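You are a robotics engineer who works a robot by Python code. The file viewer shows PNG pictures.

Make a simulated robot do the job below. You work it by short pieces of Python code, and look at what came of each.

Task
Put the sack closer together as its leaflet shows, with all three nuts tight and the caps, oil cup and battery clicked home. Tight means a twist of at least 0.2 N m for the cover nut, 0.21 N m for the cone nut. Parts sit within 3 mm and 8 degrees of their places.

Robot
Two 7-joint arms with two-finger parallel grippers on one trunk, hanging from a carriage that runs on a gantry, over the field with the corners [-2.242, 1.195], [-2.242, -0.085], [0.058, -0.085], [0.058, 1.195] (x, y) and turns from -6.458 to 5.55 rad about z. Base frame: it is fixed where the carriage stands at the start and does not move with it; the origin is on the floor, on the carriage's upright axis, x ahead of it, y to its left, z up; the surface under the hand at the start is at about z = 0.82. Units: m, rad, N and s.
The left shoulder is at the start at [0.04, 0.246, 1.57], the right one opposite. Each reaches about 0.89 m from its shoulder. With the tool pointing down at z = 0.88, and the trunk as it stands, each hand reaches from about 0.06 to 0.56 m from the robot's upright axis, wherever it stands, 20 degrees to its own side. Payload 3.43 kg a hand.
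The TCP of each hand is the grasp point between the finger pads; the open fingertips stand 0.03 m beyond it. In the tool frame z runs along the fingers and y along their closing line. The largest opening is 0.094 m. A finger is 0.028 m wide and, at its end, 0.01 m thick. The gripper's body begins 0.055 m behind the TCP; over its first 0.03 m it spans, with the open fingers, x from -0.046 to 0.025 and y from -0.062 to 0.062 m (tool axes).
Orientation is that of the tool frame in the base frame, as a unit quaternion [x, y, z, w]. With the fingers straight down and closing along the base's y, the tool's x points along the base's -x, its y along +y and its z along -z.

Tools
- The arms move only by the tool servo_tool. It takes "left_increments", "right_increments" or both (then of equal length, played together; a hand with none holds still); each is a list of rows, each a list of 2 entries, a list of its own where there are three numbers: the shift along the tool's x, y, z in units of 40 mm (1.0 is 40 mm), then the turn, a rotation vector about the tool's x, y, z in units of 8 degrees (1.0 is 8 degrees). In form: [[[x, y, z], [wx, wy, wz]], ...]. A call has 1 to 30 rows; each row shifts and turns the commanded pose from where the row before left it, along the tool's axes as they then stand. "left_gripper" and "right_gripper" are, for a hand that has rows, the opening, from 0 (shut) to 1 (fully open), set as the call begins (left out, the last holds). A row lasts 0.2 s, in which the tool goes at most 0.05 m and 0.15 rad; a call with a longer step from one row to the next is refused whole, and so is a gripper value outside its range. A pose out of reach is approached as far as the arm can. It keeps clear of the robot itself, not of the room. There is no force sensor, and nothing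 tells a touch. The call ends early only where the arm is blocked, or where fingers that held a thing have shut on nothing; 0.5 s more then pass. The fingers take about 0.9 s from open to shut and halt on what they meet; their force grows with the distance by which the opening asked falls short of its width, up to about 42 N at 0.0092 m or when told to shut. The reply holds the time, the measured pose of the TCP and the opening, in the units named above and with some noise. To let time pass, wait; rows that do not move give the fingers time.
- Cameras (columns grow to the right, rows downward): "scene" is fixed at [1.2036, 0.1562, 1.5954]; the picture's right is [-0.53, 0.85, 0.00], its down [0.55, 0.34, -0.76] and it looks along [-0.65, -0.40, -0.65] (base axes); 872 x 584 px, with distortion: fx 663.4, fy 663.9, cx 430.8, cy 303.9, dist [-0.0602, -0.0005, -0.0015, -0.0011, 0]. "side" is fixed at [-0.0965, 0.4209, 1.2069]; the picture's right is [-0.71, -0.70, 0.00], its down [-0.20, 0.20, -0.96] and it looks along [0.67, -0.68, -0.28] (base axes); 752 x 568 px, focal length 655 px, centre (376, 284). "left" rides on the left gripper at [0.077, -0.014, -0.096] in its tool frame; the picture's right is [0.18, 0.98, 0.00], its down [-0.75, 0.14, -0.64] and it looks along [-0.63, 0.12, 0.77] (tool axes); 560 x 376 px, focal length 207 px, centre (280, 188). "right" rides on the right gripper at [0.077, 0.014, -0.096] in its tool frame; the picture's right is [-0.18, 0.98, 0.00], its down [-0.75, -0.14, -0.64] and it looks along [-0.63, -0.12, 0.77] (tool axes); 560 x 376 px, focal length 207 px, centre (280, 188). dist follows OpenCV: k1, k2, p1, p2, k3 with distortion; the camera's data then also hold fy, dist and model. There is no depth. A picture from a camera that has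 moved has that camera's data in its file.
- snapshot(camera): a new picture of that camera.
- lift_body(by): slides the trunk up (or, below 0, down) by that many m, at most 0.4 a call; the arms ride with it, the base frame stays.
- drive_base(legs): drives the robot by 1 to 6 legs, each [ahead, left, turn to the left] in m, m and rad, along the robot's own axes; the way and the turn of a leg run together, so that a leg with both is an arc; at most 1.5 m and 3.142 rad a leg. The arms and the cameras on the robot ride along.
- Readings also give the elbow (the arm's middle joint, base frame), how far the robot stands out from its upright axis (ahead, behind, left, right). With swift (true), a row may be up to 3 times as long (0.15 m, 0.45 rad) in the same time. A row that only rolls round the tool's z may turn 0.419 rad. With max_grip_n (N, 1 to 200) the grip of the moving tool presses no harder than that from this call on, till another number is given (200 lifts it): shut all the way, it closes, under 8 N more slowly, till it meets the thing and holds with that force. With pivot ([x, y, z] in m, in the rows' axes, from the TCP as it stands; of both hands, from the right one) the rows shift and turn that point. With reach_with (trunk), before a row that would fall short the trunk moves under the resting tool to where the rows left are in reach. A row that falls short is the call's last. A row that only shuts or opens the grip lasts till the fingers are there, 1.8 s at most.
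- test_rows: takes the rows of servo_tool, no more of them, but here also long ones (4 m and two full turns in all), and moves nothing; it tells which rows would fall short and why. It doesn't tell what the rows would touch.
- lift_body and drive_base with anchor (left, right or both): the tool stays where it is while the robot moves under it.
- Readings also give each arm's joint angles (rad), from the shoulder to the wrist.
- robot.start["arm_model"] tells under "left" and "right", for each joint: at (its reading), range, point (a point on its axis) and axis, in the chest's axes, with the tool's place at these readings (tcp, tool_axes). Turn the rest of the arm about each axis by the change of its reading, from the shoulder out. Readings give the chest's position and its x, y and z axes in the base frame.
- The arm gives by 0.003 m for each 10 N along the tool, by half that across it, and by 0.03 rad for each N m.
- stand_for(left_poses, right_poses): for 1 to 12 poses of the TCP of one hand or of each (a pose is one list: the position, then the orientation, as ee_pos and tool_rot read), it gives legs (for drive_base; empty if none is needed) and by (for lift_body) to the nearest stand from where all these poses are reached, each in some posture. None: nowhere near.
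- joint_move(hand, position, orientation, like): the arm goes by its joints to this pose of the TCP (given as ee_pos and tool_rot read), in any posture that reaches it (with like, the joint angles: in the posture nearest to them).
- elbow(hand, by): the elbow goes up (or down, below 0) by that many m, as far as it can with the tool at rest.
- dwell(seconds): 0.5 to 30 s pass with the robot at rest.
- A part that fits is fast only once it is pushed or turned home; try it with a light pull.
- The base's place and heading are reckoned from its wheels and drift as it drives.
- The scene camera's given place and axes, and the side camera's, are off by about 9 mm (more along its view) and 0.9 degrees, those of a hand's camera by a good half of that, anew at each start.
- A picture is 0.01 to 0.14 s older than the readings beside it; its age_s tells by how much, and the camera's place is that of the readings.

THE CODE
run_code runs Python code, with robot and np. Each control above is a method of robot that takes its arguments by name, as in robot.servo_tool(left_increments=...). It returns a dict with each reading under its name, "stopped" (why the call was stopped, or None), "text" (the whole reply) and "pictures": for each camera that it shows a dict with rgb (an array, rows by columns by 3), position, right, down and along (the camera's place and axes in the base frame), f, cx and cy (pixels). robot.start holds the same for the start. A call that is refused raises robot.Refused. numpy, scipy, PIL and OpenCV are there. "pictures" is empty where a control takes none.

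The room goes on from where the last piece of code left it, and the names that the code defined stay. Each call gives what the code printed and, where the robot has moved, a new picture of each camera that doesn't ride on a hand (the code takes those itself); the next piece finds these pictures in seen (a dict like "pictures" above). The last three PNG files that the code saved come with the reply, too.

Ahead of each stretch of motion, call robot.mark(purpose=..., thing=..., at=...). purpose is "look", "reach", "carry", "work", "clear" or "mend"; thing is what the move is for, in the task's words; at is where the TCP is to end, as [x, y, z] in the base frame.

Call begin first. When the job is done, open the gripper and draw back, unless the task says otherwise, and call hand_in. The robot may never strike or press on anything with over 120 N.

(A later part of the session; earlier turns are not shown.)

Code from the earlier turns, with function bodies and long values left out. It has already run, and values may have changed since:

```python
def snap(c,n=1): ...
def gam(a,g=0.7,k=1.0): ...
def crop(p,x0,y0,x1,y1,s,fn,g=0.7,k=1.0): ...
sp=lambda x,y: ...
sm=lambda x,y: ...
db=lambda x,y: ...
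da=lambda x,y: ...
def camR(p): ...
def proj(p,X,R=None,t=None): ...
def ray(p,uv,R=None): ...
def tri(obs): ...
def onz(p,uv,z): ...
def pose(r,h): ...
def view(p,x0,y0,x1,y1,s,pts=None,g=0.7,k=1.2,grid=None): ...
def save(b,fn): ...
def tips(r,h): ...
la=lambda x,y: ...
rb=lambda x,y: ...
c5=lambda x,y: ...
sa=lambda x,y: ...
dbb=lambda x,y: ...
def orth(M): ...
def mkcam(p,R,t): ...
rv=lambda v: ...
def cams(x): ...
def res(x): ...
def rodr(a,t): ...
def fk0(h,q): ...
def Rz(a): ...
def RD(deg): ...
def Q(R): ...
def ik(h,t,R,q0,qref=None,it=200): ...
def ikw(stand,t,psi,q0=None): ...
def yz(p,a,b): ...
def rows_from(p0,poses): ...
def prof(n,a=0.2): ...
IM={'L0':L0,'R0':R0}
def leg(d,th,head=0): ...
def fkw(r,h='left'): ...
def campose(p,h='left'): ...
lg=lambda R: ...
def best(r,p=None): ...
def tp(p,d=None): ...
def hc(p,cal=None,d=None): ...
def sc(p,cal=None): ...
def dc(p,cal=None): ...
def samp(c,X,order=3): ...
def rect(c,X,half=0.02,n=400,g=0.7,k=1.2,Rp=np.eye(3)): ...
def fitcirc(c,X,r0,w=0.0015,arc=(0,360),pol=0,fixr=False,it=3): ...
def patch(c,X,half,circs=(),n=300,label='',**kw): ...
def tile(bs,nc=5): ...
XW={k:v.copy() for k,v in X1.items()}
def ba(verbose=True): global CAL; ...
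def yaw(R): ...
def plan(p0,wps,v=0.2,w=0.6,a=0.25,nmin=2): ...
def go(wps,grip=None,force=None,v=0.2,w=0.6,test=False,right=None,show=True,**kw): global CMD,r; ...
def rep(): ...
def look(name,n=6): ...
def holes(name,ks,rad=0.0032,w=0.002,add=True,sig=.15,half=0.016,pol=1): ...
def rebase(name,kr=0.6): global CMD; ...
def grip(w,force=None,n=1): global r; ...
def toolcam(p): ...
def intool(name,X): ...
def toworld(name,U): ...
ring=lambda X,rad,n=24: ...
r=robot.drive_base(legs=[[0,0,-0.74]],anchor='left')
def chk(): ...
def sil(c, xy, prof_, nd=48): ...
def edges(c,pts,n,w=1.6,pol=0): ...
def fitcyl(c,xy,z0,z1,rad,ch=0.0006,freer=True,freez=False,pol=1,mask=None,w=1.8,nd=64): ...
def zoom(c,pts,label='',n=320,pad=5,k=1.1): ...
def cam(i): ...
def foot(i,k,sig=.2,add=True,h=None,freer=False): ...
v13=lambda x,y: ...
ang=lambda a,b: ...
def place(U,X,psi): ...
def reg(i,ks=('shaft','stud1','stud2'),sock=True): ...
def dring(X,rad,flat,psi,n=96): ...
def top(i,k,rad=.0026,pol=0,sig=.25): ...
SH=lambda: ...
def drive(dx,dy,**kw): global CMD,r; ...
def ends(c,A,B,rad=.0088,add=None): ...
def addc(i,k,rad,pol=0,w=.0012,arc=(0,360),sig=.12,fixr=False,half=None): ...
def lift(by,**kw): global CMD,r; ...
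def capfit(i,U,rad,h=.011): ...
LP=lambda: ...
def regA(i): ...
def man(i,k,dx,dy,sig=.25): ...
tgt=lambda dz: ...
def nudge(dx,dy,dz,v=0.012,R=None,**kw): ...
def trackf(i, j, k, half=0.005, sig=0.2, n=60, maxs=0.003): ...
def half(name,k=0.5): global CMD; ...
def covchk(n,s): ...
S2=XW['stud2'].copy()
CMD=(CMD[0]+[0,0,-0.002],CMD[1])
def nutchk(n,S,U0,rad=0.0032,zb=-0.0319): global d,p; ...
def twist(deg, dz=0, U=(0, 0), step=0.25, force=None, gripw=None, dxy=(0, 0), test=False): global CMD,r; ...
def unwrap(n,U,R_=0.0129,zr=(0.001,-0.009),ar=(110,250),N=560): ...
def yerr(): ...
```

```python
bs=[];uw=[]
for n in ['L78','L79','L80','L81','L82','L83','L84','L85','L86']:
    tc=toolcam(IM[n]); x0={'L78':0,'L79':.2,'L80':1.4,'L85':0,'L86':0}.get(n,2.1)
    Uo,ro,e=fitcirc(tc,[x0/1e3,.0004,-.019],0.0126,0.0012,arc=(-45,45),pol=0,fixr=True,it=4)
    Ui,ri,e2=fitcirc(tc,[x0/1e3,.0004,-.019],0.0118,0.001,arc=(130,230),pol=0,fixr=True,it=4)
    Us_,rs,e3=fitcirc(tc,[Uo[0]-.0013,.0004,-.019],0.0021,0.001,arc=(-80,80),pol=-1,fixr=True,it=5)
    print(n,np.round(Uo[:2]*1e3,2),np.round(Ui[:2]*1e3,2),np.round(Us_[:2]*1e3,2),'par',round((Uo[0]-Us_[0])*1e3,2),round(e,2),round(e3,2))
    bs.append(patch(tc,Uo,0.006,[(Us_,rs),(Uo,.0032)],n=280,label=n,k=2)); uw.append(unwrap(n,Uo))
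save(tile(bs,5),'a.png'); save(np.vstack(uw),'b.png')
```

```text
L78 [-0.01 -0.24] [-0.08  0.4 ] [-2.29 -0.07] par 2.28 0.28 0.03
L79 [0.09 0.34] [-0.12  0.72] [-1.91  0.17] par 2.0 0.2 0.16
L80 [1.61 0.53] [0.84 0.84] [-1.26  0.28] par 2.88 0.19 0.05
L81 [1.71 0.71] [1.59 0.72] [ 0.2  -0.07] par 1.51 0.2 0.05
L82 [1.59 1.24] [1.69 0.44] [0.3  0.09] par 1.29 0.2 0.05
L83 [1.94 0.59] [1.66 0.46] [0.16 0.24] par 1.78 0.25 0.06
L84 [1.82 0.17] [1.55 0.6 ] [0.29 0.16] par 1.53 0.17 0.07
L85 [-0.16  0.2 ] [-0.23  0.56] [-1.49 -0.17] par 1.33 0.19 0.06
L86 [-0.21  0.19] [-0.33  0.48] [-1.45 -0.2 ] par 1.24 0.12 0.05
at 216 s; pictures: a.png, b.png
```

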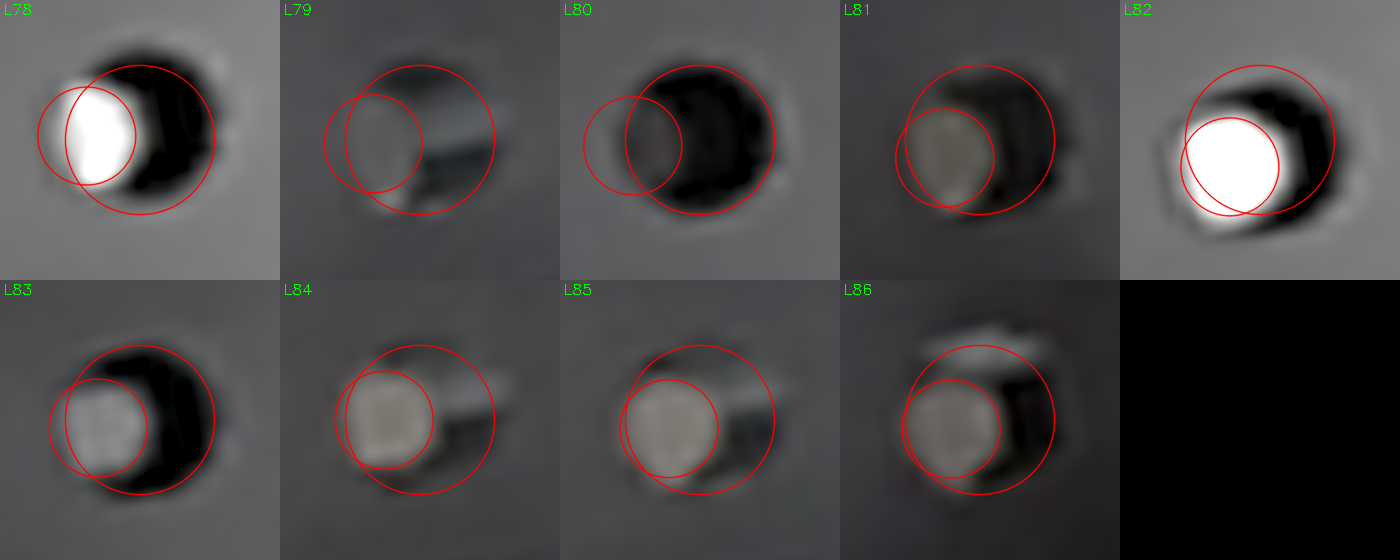

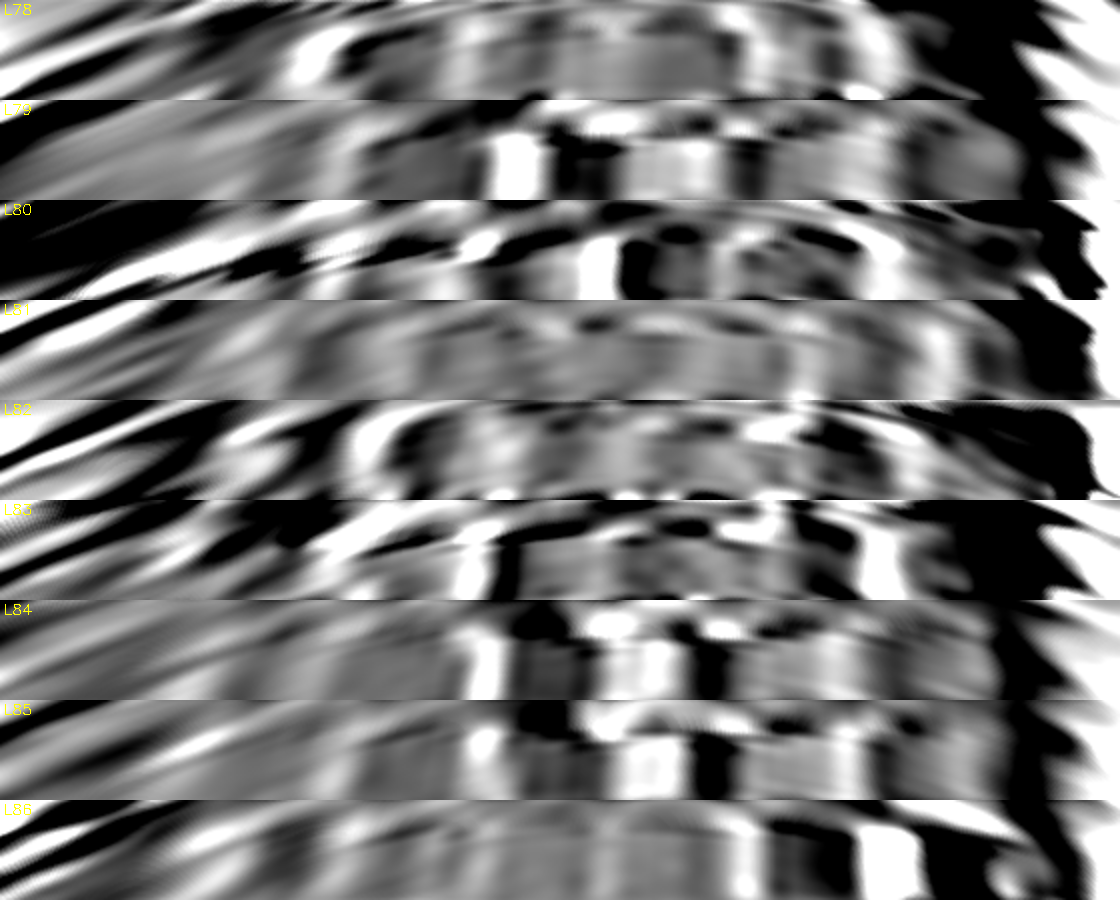

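```python
tot=1370
for i in range(3):
    twist(95,-0.0002,(0,0),0.2); tot+=95
    print(tot,yerr())
    if r['stopped'] or yerr()>9 or r['left_grip_width']>0.0246: break
nutchk('L87',S2,np.array([0,0,-0.019]))
```

```text
t 218.4 pos [ 0.7827 -0.1971  0.9413] err mm [-0.2  0.2  0.9] mrad [ 1.4  0.6 12.4] yaw -84.3 w 0.024 q [0.044, 0.503, 1.019, 0.97, -0.998, -1.314, -0.183] cz 1.5035 
1465 12.426772649529315
L87 pose [ 0.7828 -0.197   0.9412] err mm [-0.09  0.3   0.8 ] mrad [ 1.3  0.8 12.5]
in hand [  0.0576   0.3078 -19.    ] (np.float64(0.0032004322046597427), 0.11708566736037618)
bottom-stud [ -0.2519  -0.7063 -11.3965] [4.014, -6.283]
at 218 s; pictures: scene, side, a.png
```

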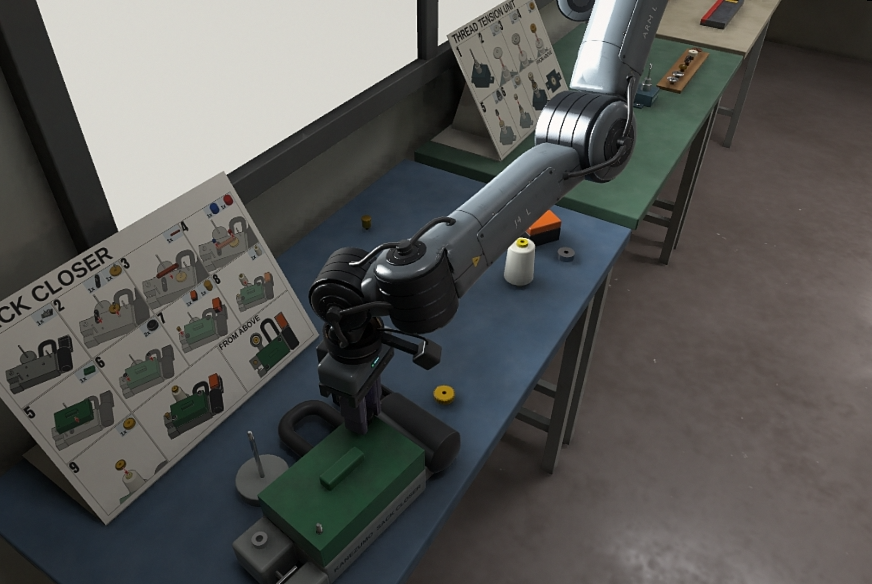

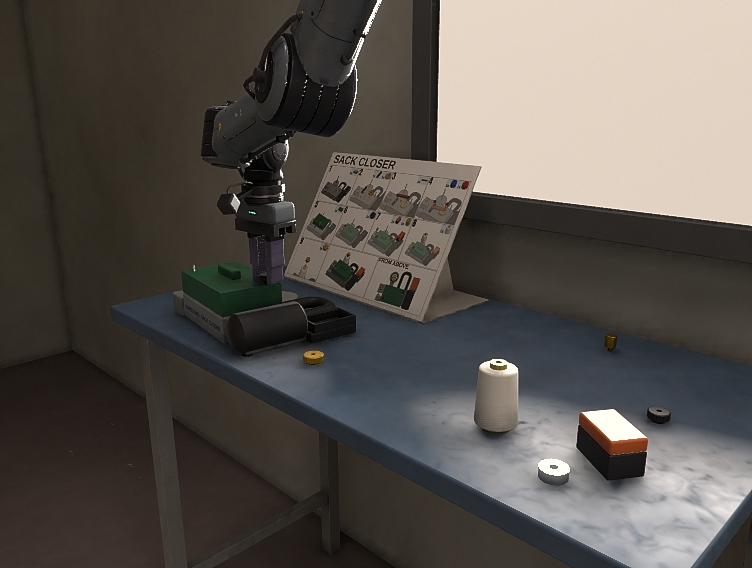

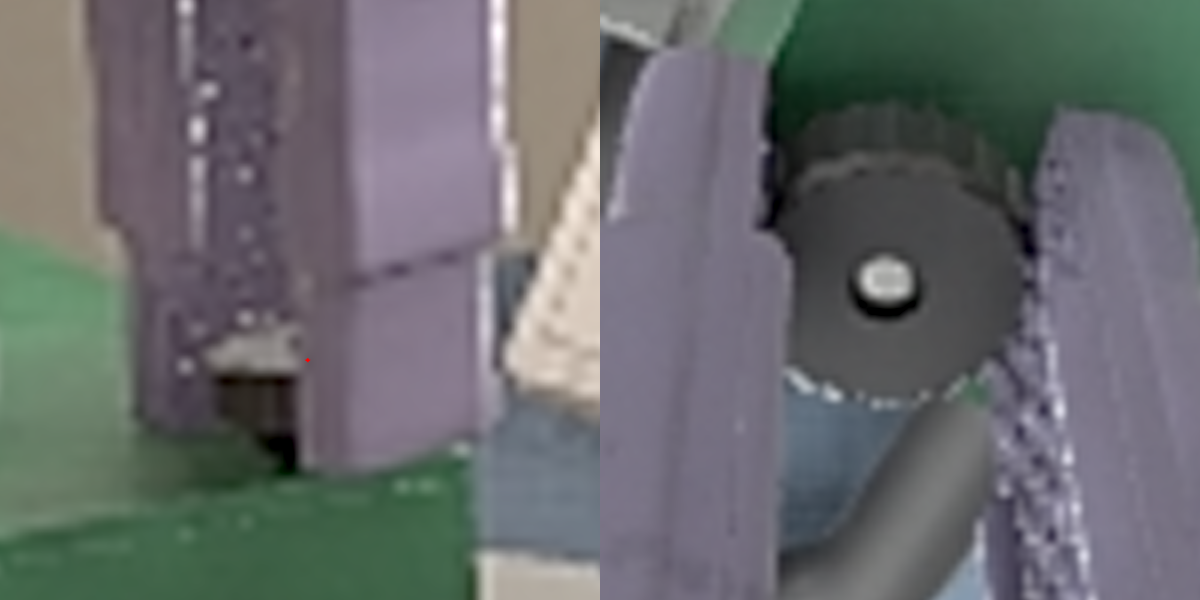

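```python
twist(8,0,(0,0),0.05); print(yerr())
nutchk('L88',S2,np.array([0,0,-0.019]))
save(np.vstack([unwrap(n,[-.0001,.0003,-.019]) for n in ('L86','L87','L88')]),'b.png')
```

```text
t 219.6 pos [ 0.7825 -0.1971  0.9411] err mm [-0.4  0.2  0.7] mrad [ 2.8 -0.1 17.8] yaw -92.0 w 0.024 q [0.033, 0.527, 0.988, 0.951, -1.04, -1.281, -0.257] cz 1.5036 
17.775274389504382
L88 pose [ 0.7822 -0.1968  0.9407] err mm [-0.66  0.46  0.31] mrad [ 2.6 -0.4 17.2]
in hand [ -0.0223   0.247  -19.    ] (np.float64(0.003240397008638809), 0.10251199008782796)
bottom-stud [ -0.7843  -0.5053 -11.8878] [3.84, -6.283]
at 220 s; pictures: scene, side, a.png, b.png
```

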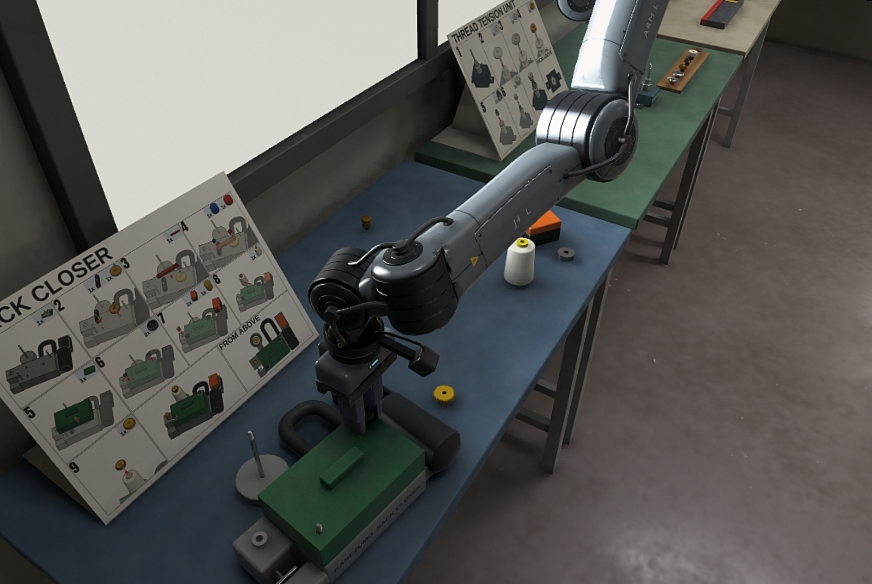

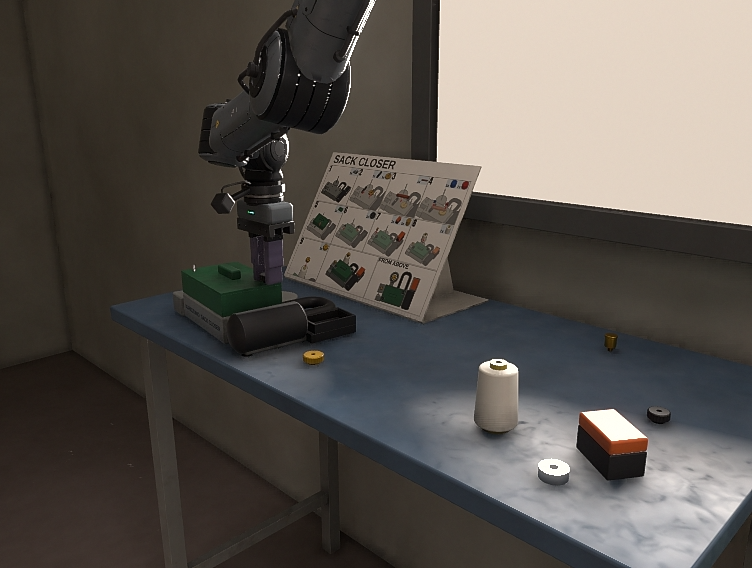

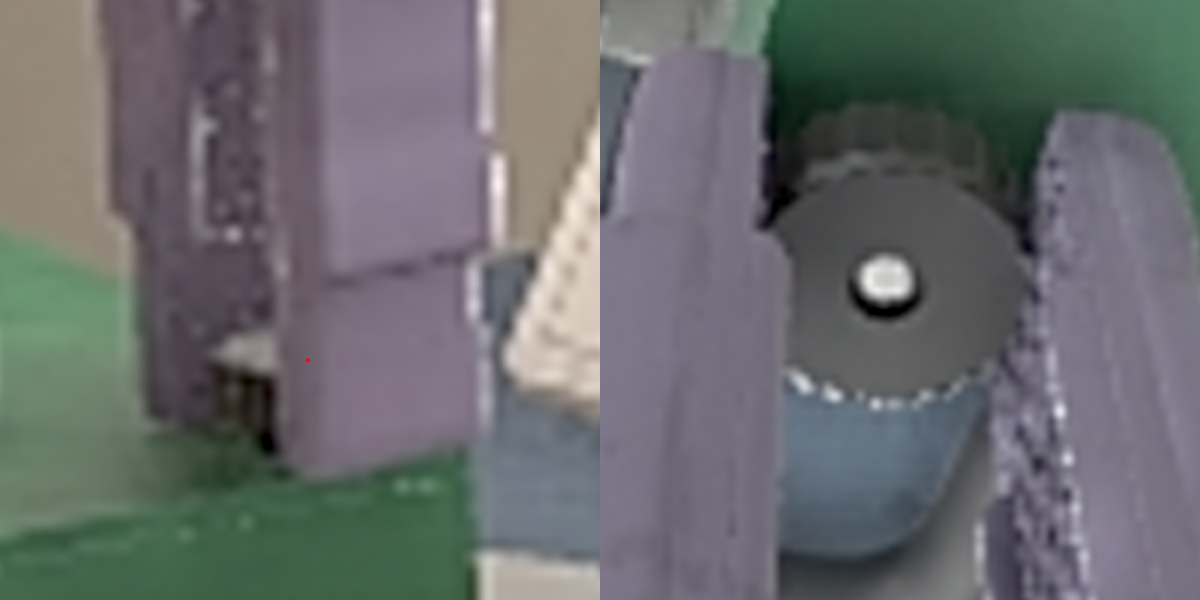

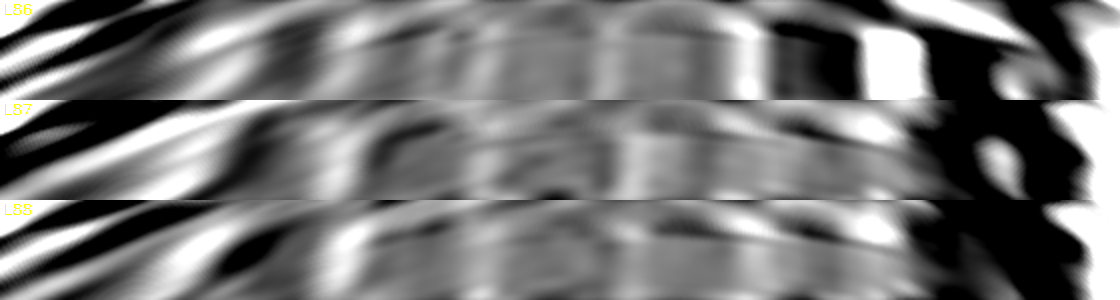

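```python
twist(7,0,(0,0),0.05); print(yerr())
nutchk('L89',S2,np.array([0,0,-0.019]))
save(np.vstack([unwrap(n,[-.0001,.0003,-.019]) for n in ('L86','L87','L88','L89')]),'b.png')
```

```text
t 220.6 pos [ 0.7823 -0.1968  0.9409] err mm [-0.6  0.5  0.5] mrad [ 2.2 -0.4 19.5] yaw -98.9 w 0.024 q [0.023, 0.548, 0.96, 0.935, -1.073, -1.25, -0.325] cz 1.5036 
19.492452474055746
L89 pose [ 0.7824 -0.1967  0.9409] err mm [-0.53  0.6   0.47] mrad [ 2.1  0.1 18.8]
in hand [ -0.1508   0.2732 -19.    ] (np.float64(0.0033462431881751296), 0.11783521489479942)
bottom-stud [ -0.6681  -0.3758 -11.7294] [3.665, -6.283]
at 221 s; pictures: scene, side, a.png, b.png
```

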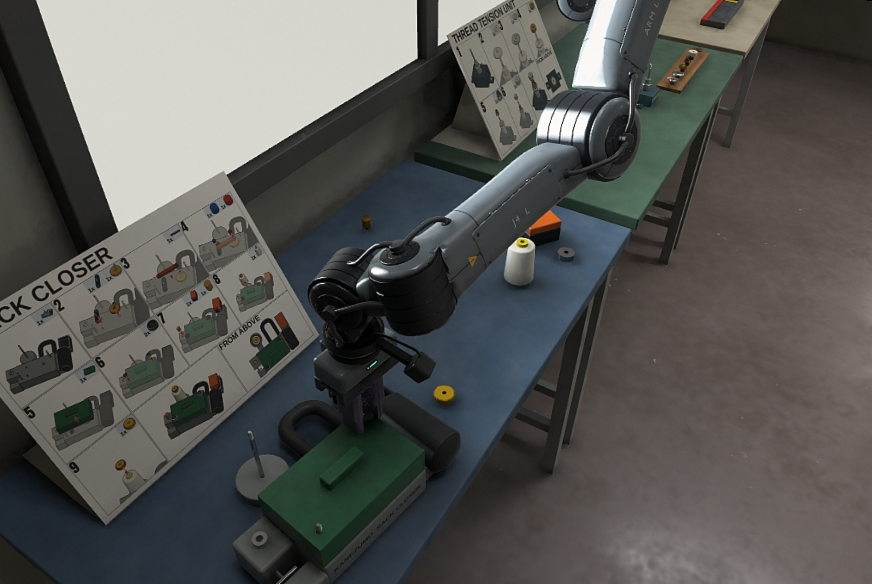

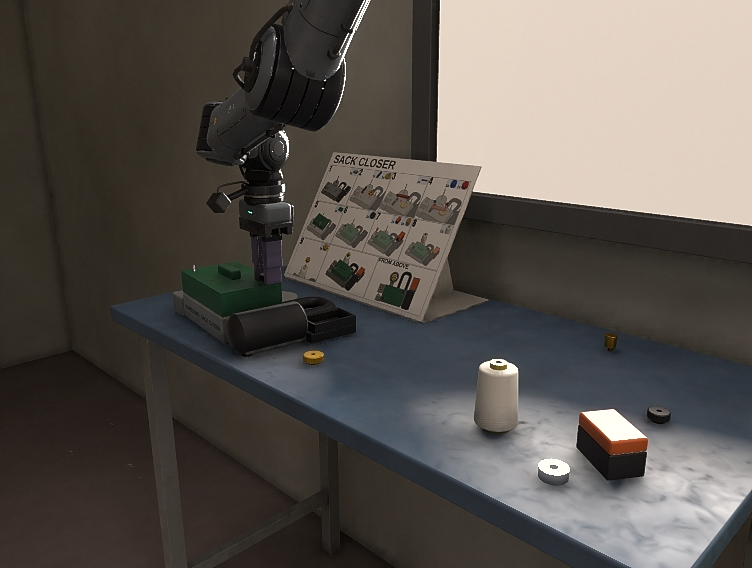

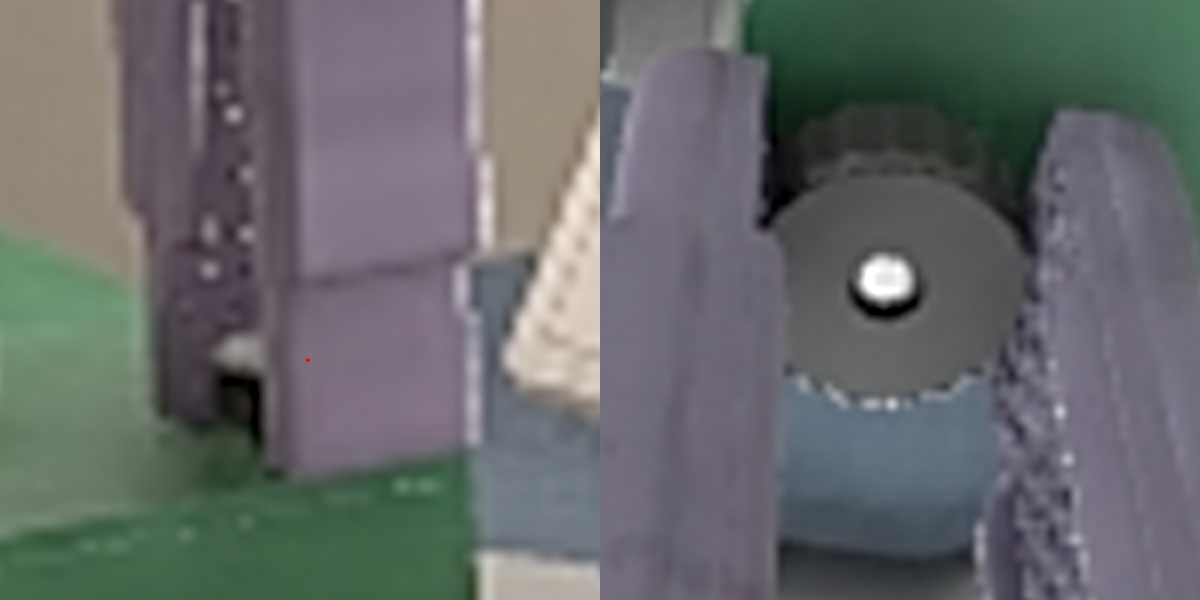

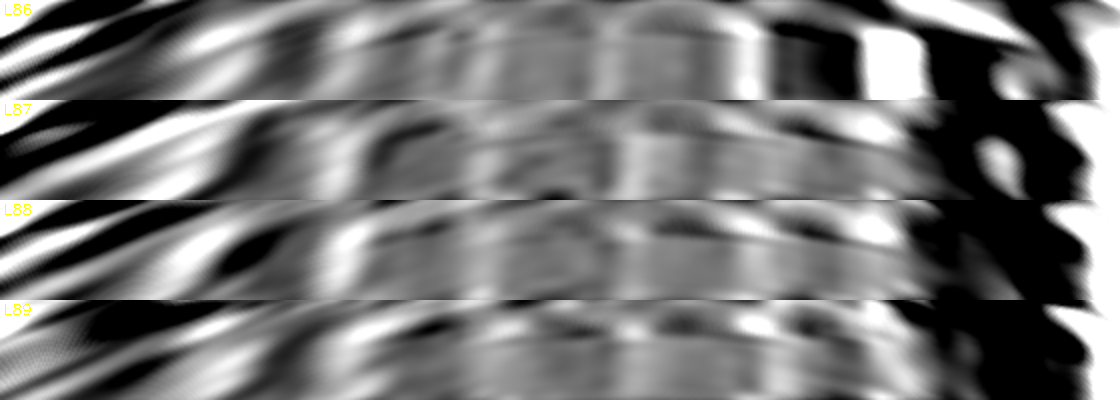

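```python
twist(18,0,(0,0),0.06); print(yerr())
nutchk('L90',S2,np.array([0,0,-0.019]))
save(np.vstack([unwrap(n,[-.0001,.0003,-.019]) for n in ('L86','L88','L89','L90')]),'b.png')
```

```text
t 222.3 pos [ 0.7823 -0.1965  0.9409] err mm [-0.6  0.8  0.4] mrad [ 2.4  0.7 14.3] yaw -117.2 w 0.0255 q [-0.005, 0.607, 0.871, 0.902, -1.143, -1.154, -0.517] cz 1.5036 
14.273528165909921
L90 pose [ 0.7822 -0.1961  0.9405] err mm [-0.72  1.17  0.13] mrad [ 2.5  0.2 14.3]
in hand [  0.0095   0.3177 -19.    ] (np.float64(0.0034335291256389114), 0.14334013547547508)
bottom-stud [ -0.8631   0.2004 -12.074 ] [3.491, -6.283]
at 222 s; pictures: scene, side, a.png, b.png
```

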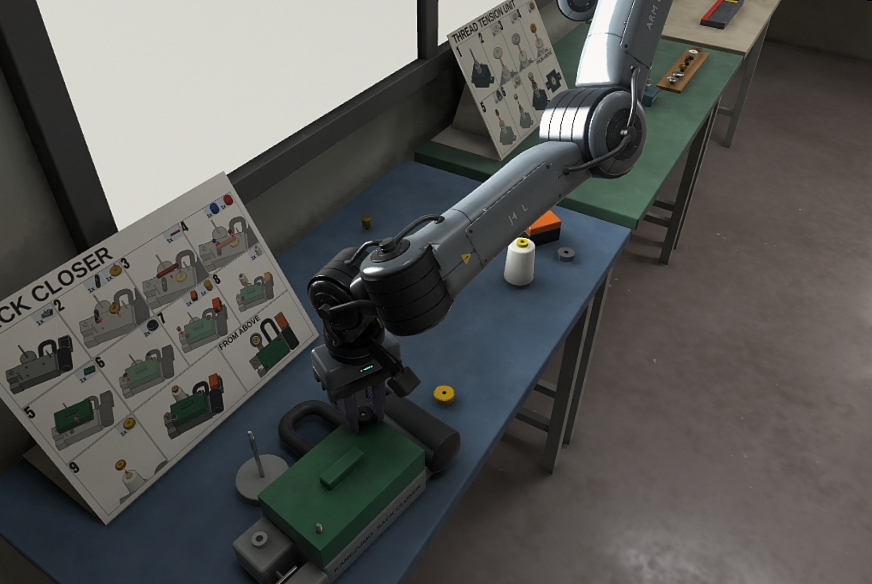

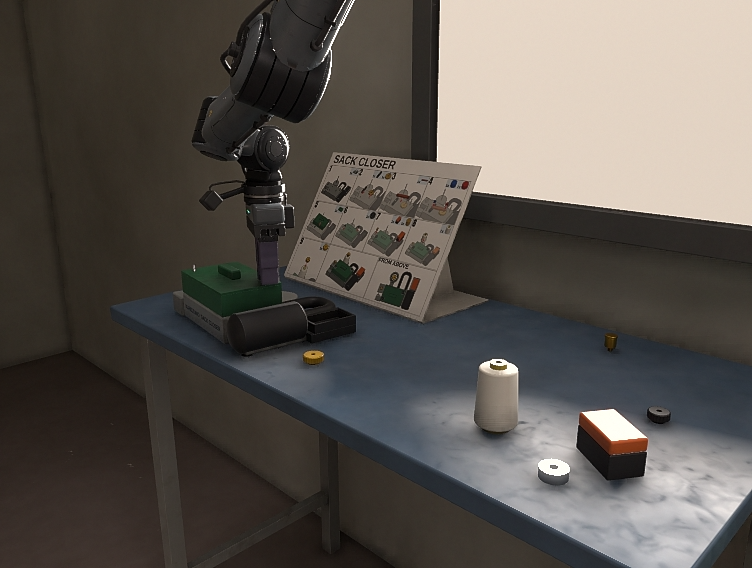

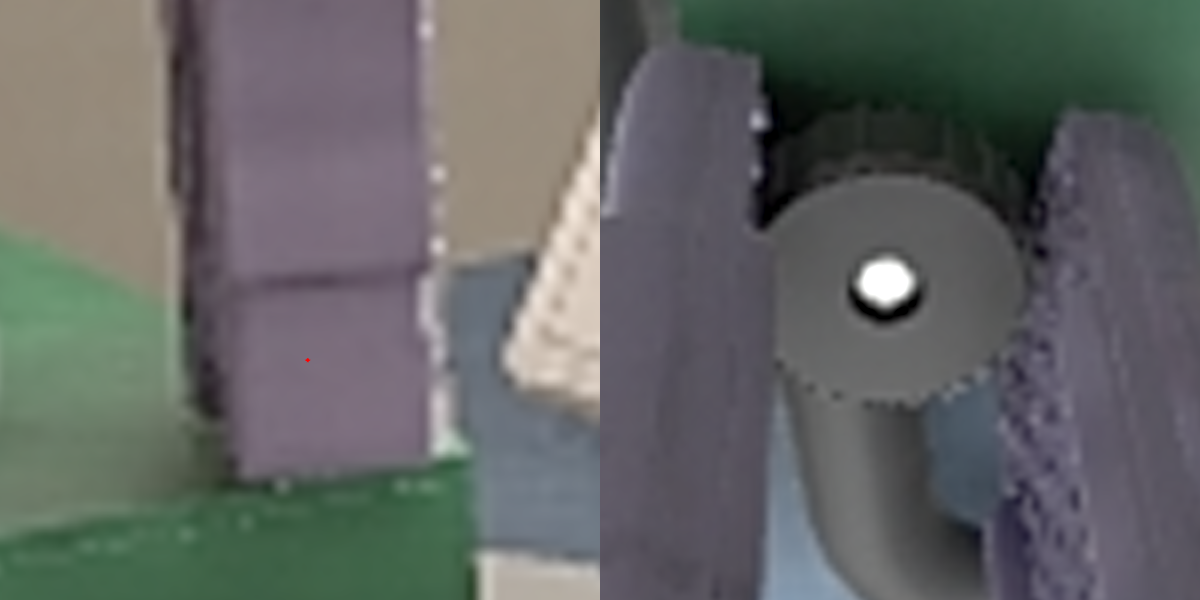

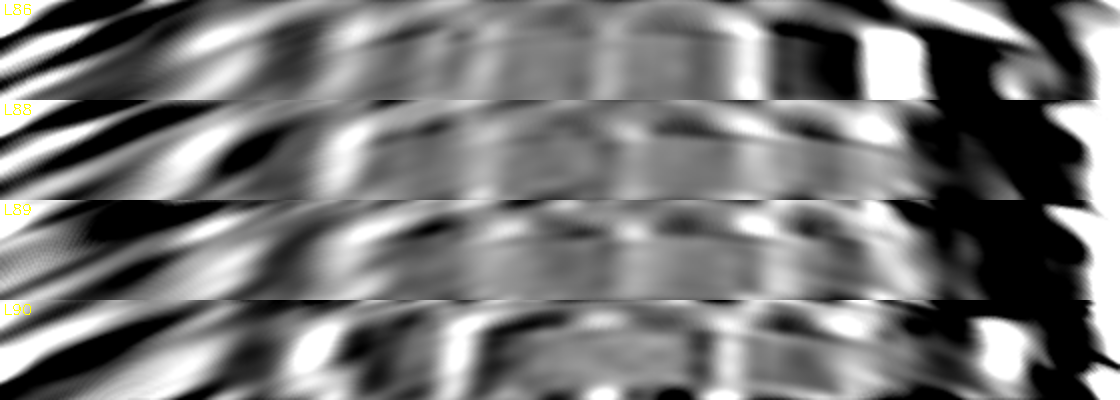

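```python
robot.mark(purpose='clear',thing='cover nut (black)',at=[S2[0],S2[1],0.97])
grip(0.04)
b_=best(r); CMD=(CMD[0]+0.6*(b_[0]-CMD[0]),Rz(0.0045)@CMD[1])
B=XW['nutB'].copy(); print(B)
t0=CMD[0].copy()
wp=[(t0+[0,0,0.022],CMD[1]),(t0+[-0.03,-0.01,0.042],RD(-108)),([0.55,-0.33,0.975],RD(-55)),([0.35,-0.39,0.95],RD(-10)),([0.21,-0.355,0.92],RD(25)),([B[0],B[1],0.888],RD(30))]
if go(wp,v=.2,w=.72,test=True):
    robot.mark(purpose='reach',thing='second cover nut (black)',at=[B[0],B[1],0.852])
    go(wp,v=.2,w=.72); chk()
    p=look('L91'); b=holes('L91',['nutB'],0.00315)
    save(view(p,0,0,560,376,2),'a.png'); save(b[0],'b.png')
```

```text
t 223.0 pos [ 0.7825 -0.1968  0.9411] err mm [-0.4  0.5  0.6] mrad [ 1.6 -2.3  5.9] yaw -117.7 w 0.0404 q [-0.005, 0.609, 0.869, 0.902, -1.145, -1.15, -0.522] cz 1.5036 
[ 0.1803 -0.345   0.833 ]
21 every row is in reach
t 227.7 pos [ 0.1812 -0.3455  0.8891] err mm [ 0.8 -0.5  1.1] mrad [-1.1 -3.3 -1.3] yaw 29.9 w 0.0404 q [-0.19, 0.096, -0.609, 1.623, 0.22, -1.41, 2.306] cz 1.5052 
L91 pose [ 0.1808 -0.346   0.8888] err mm [ 0.48 -0.98  0.85] mrad [-1.  -3.3 -2.2]
L91 nutB [ 0.1803 -0.3453  0.833 ] [-0.08 -0.26] r 3.2 0.04
at 228 s; pictures: scene, side, a.png, b.png
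```

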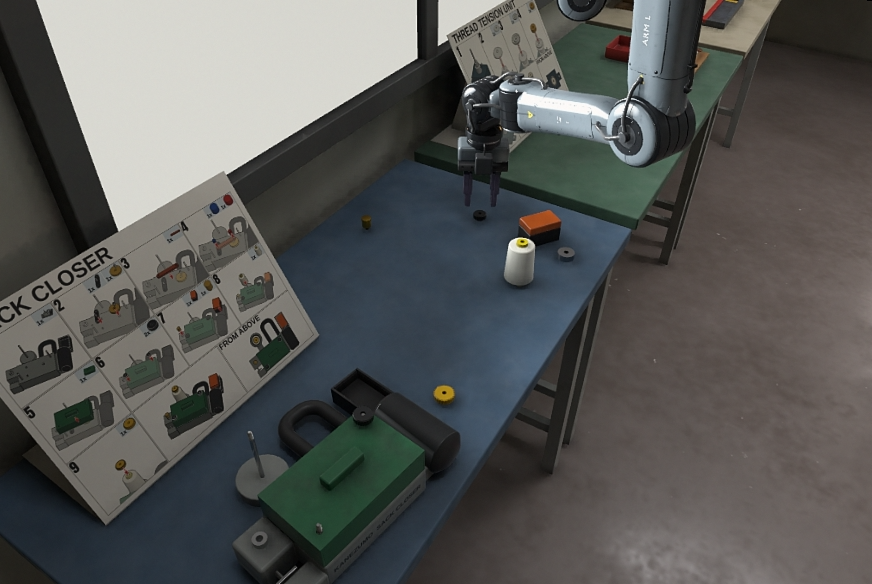

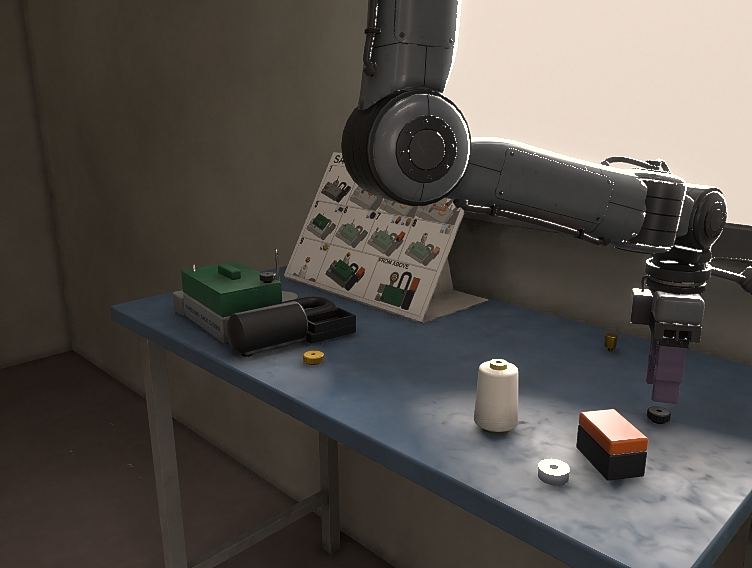

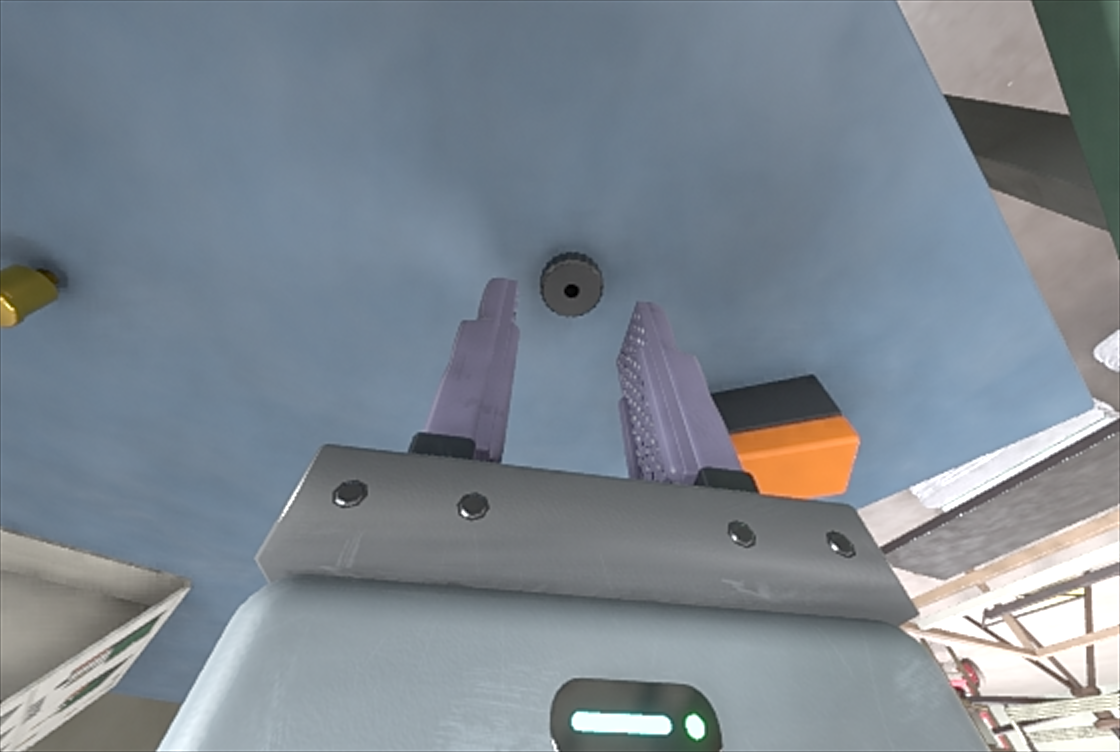

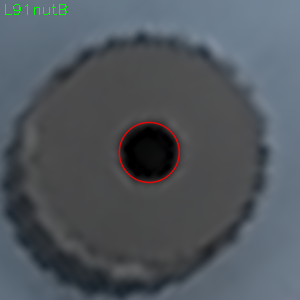

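```python
def half2(name,k=0.5):
    global CMD
    t,R=tp(IM[name]); CMD=(CMD[0]+(t-CMD[0])*k,rv(0.3*lg(R@CMD[1].T))@CMD[1])
ba(False); B=XW['nutB'].copy(); half2('L91',0.3)
go([([B[0],B[1],0.872],RD(30)),([B[0],B[1],0.8515],RD(30))],v=.06); chk()
p=look('L92'); b=holes('L92',['nutB'],0.00315); ba(False); u_=intool('L92',XW['nutB']); print(XW['nutB'],u_*1e3)
if abs(u_[0])<0.001 and abs(u_[1])<0.002 and abs(u_[2]+0.0185)<0.0012:
    grip(0,15)
    p=look('L93'); tc=toolcam(p); zt=XW['nutB'][2]-0.5*(tp(IM['L92'])[0][2]+tp(IM['L93'])[0][2])
    UN=fitcirc(tc,[0,0,zt],0.0032,0.0018,pol=1,it=4); print(UN[0]*1e3,UN[1:])
save(view(p,230,110,350,230,5),'a.png')
```

```text
t 228.9 pos [ 0.1812 -0.3445  0.8531] err mm [0.9 0.6 1.6] mrad [-1.1 -2.8 -2.6] yaw 29.9 w 0.0404 q [-0.18, 0.058, -0.581, 1.494, 0.208, -1.307, 2.286] cz 1.5052 
L92 pose [ 0.1806 -0.3446  0.8528] err mm [0.34 0.56 1.27] mrad [-1.2 -1.9 -2.6]
L92 nutB [ 0.1805 -0.3448  0.8329] [0.22 0.36] r 3.22 0.04
[ 0.1804 -0.345   0.833 ] [ -0.3335  -0.098  -19.6786]
t 230.9 pos [ 0.1817 -0.3441  0.8535] err mm [1.4 1.1 2. ] mrad [-1.6 -1.3 -2.6] yaw 29.9 w 0.0256 q [-0.183, 0.059, -0.578, 1.497, 0.206, -1.306, 2.285] cz 1.5052 
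L93 pose [ 0.1814 -0.3443  0.8531] err mm [1.1  0.87 1.64] mrad [-1.3 -0.8 -2.9]
[ -1.3043   0.1697 -19.9239] (np.float64(0.0032456343785208495), 0.058932838478852334)
at 231 s; pictures: scene, side, a.png
```

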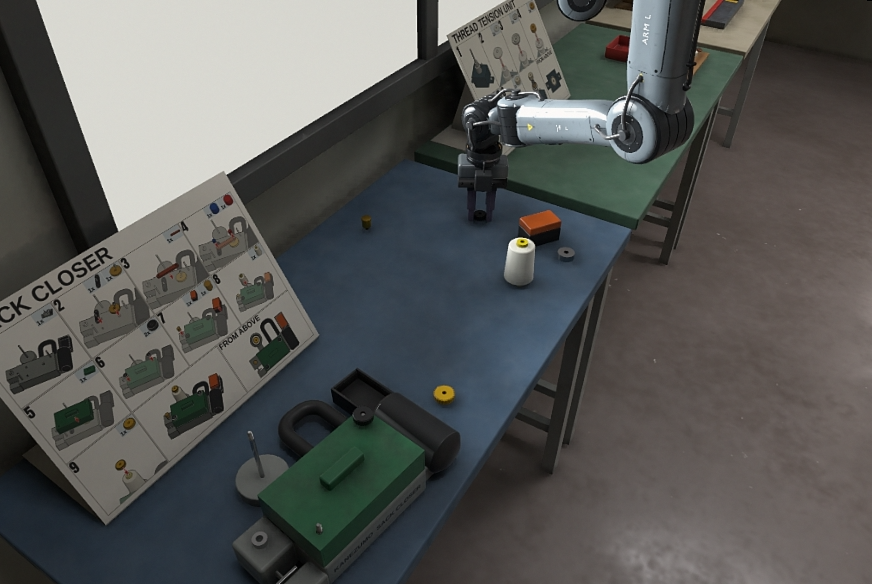

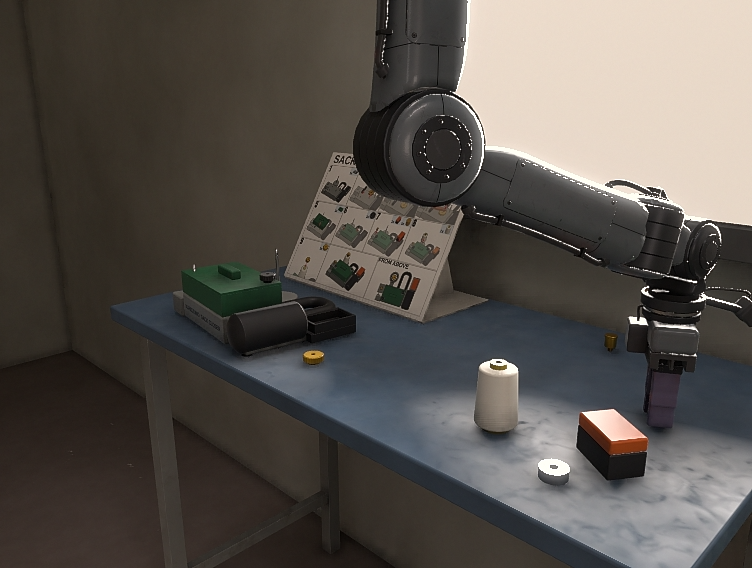

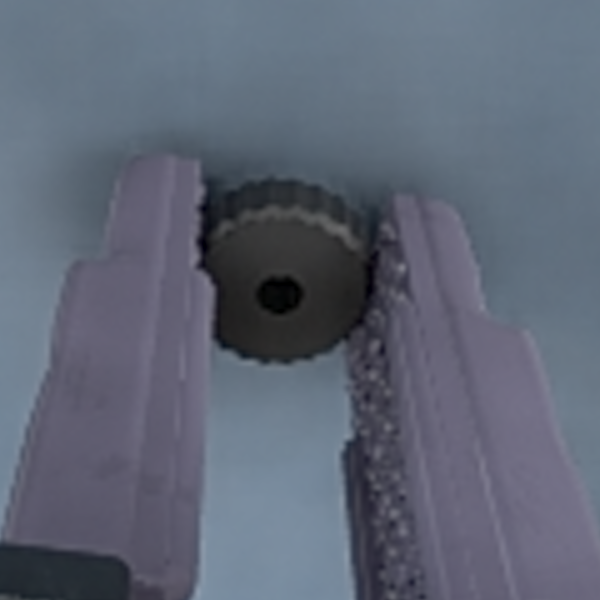

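```python
S1=XW['stud1'].copy(); half2('L93',0.6)
wp=[(CMD[0]+[0.002,-0.001,0.03],RD(32)),([0.35,-0.385,0.94],RD(65)),([0.60,-0.30,0.985],RD(110)),([0.78,-0.21,0.998],RD(145)),([0.895,-0.162,0.997],RD(160))]
if go(wp,v=.18,w=.7,test=True):
    robot.mark(purpose='carry',thing='second cover nut (black)',at=[S1[0],S1[1],0.947])
    go(wp,v=.18,w=.7); chk()
    p=look('L94'); tc=toolcam(p); print(fitcirc(tc,UN[0],0.0032,0.0018,pol=1,it=4))
    lift(-0.175,anchor='left'); print(r['left joints allow a turn about the tool\'s z of'],r['right_elbow'],r['left_elbow'])
    p=look('L95'); c=cam('L95')
    save(view(p,0,0,560,376,2,pts=[proj(c,XW[k]) for k in ('stud1','stud2','spin','sock','bay1','bay2')]),'a.png')
```

```text
25 every row is in reach
t 236.4 pos [ 0.894  -0.1632  0.995 ] err mm [-1.  -1.2 -2. ] mrad [-5.1  4.8  5.3] yaw 160.3 w 0.0256 q [0.398, 0.665, 1.105, 0.644, 0.471, -1.382, 2.512] cz 1.5034 
L94 pose [ 0.8943 -0.1627  0.995 ] err mm [-0.69 -0.75 -1.97] mrad [-5.6  4.4  4.8]
(array([-0.0014,  0.0002, -0.0199]), np.float64(0.003223291844522292), 0.07109095295145784)
t 239.4 pos [ 0.8944 -0.1638  0.9963] err mm [0. 0. 0.] mrad [0. 0. 0.] yaw 160.3 w 0.0256 q [0.243, 0.731, 0.922, 1.136, 0.609, -1.939, 2.513] cz 1.3285 

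Traceback (most recent call last):
  File "code118", line 7, in <module>
    lift(-0.175,anchor='left'); print(r['left joints allow a turn about the tool\'s z of'],r['right_elbow'],r['left_elbow'])
                                      ~^^^^^^^^^^^^^^^^^^^^^^^^^^^^^^^^^^^^^^^^^^^^^^^^^^^
KeyError: "left joints allow a turn about the tool's z of"
at 239 s; pictures: scene, side
```

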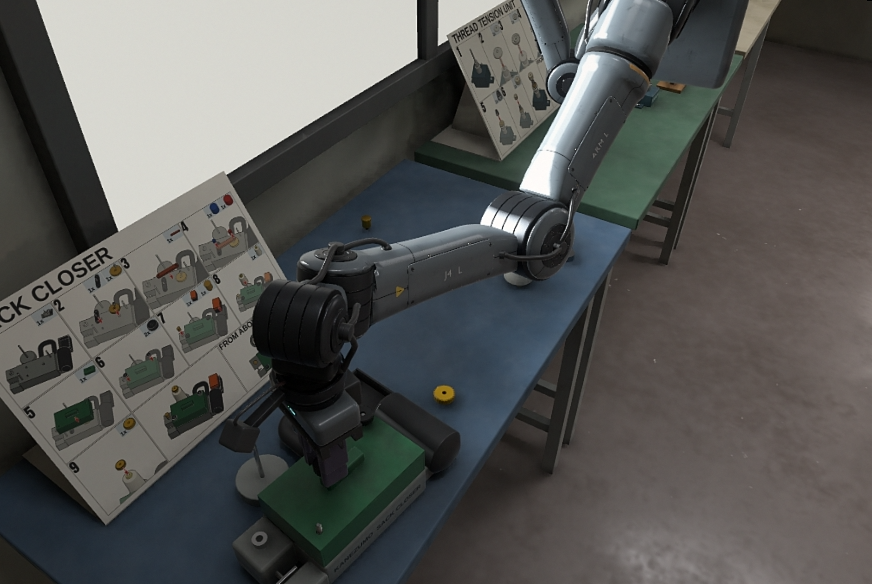

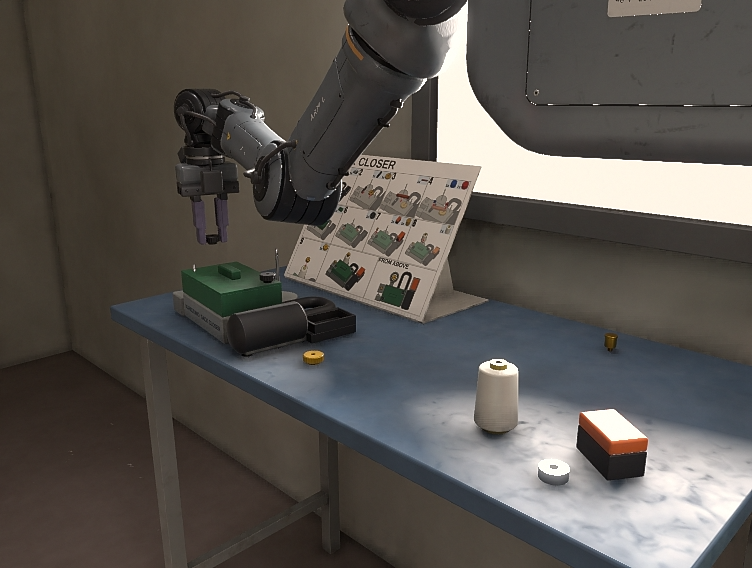

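```python
p=look('L95'); c=cam('L95')
save(view(p,0,0,560,376,2,pts=[proj(c,XW[k]) for k in ('stud1','stud2','spin','sock','bay1','bay2')]),'a.png')
def tst(y0,deg,z=0.945):
    ps=[(np.array([S1[0],S1[1],0.985]),RD((y0+160)/2)),(np.array([S1[0],S1[1],0.984]),RD(y0)),(np.array([S1[0],S1[1],z]),RD(y0))]
    n=int(deg/22.5)
    rows=rows_from(CMD,ps)+[[[0,0,0],[0,0,22.5/8]]]*n
    print(y0,deg,robot.test_rows(left_increments=rows)['text'])
for y0 in (170,180,190,200,215): tst(y0,540)
```

```text
L95 pose [ 0.894  -0.1634  0.9962] err mm [-0.43  0.38 -0.1 ] mrad [0.5 0.5 0.2]
170 540 left hand would fall short: row 22, 23, 24, 25, 26, 27 (row 22: joint 7 at its end (1 is at the shoulder); short by 0.002 m and 0.297 rad; another posture of the arm reaches the last pose; with reach_with the robot looks for a place from which the rows are in reach)
180 540 left hand would fall short: row 22, 23, 24, 25, 26, 27 (row 22: joint 7 at its end (1 is at the shoulder); short by 0.001 m and 0.122 rad; another posture of the arm reaches the last pose; with reach_with the robot looks for a place from which the rows are in reach)
190 540 left hand would fall short: row 23, 24, 25, 26, 27 (row 23: joint 7 at its end (1 is at the shoulder); short by 0.001 m and 0.332 rad; another posture of the arm reaches the last pose; with reach_with the robot looks for a place from which the rows are in reach)
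200 540 left hand would fall short: row 23, 24, 25, 26, 27 (row 23: joint 7 at its end (1 is at the shoulder); short by 0.002 m and 0.14 rad; another posture of the arm reaches the last pose; with reach_with the robot looks for a place from which the rows are in reach)
215 540 left hand would fall short: row 24, 25, 26, 27 (row 24: joint 7 at its end (1 is at the shoulder); short by 0.002 m and 0.279 rad; another posture of the arm reaches the last pose; with reach_with the robot looks for a place from which the rows are in reach)
at 239 s; pictures: scene, side, a.png
```

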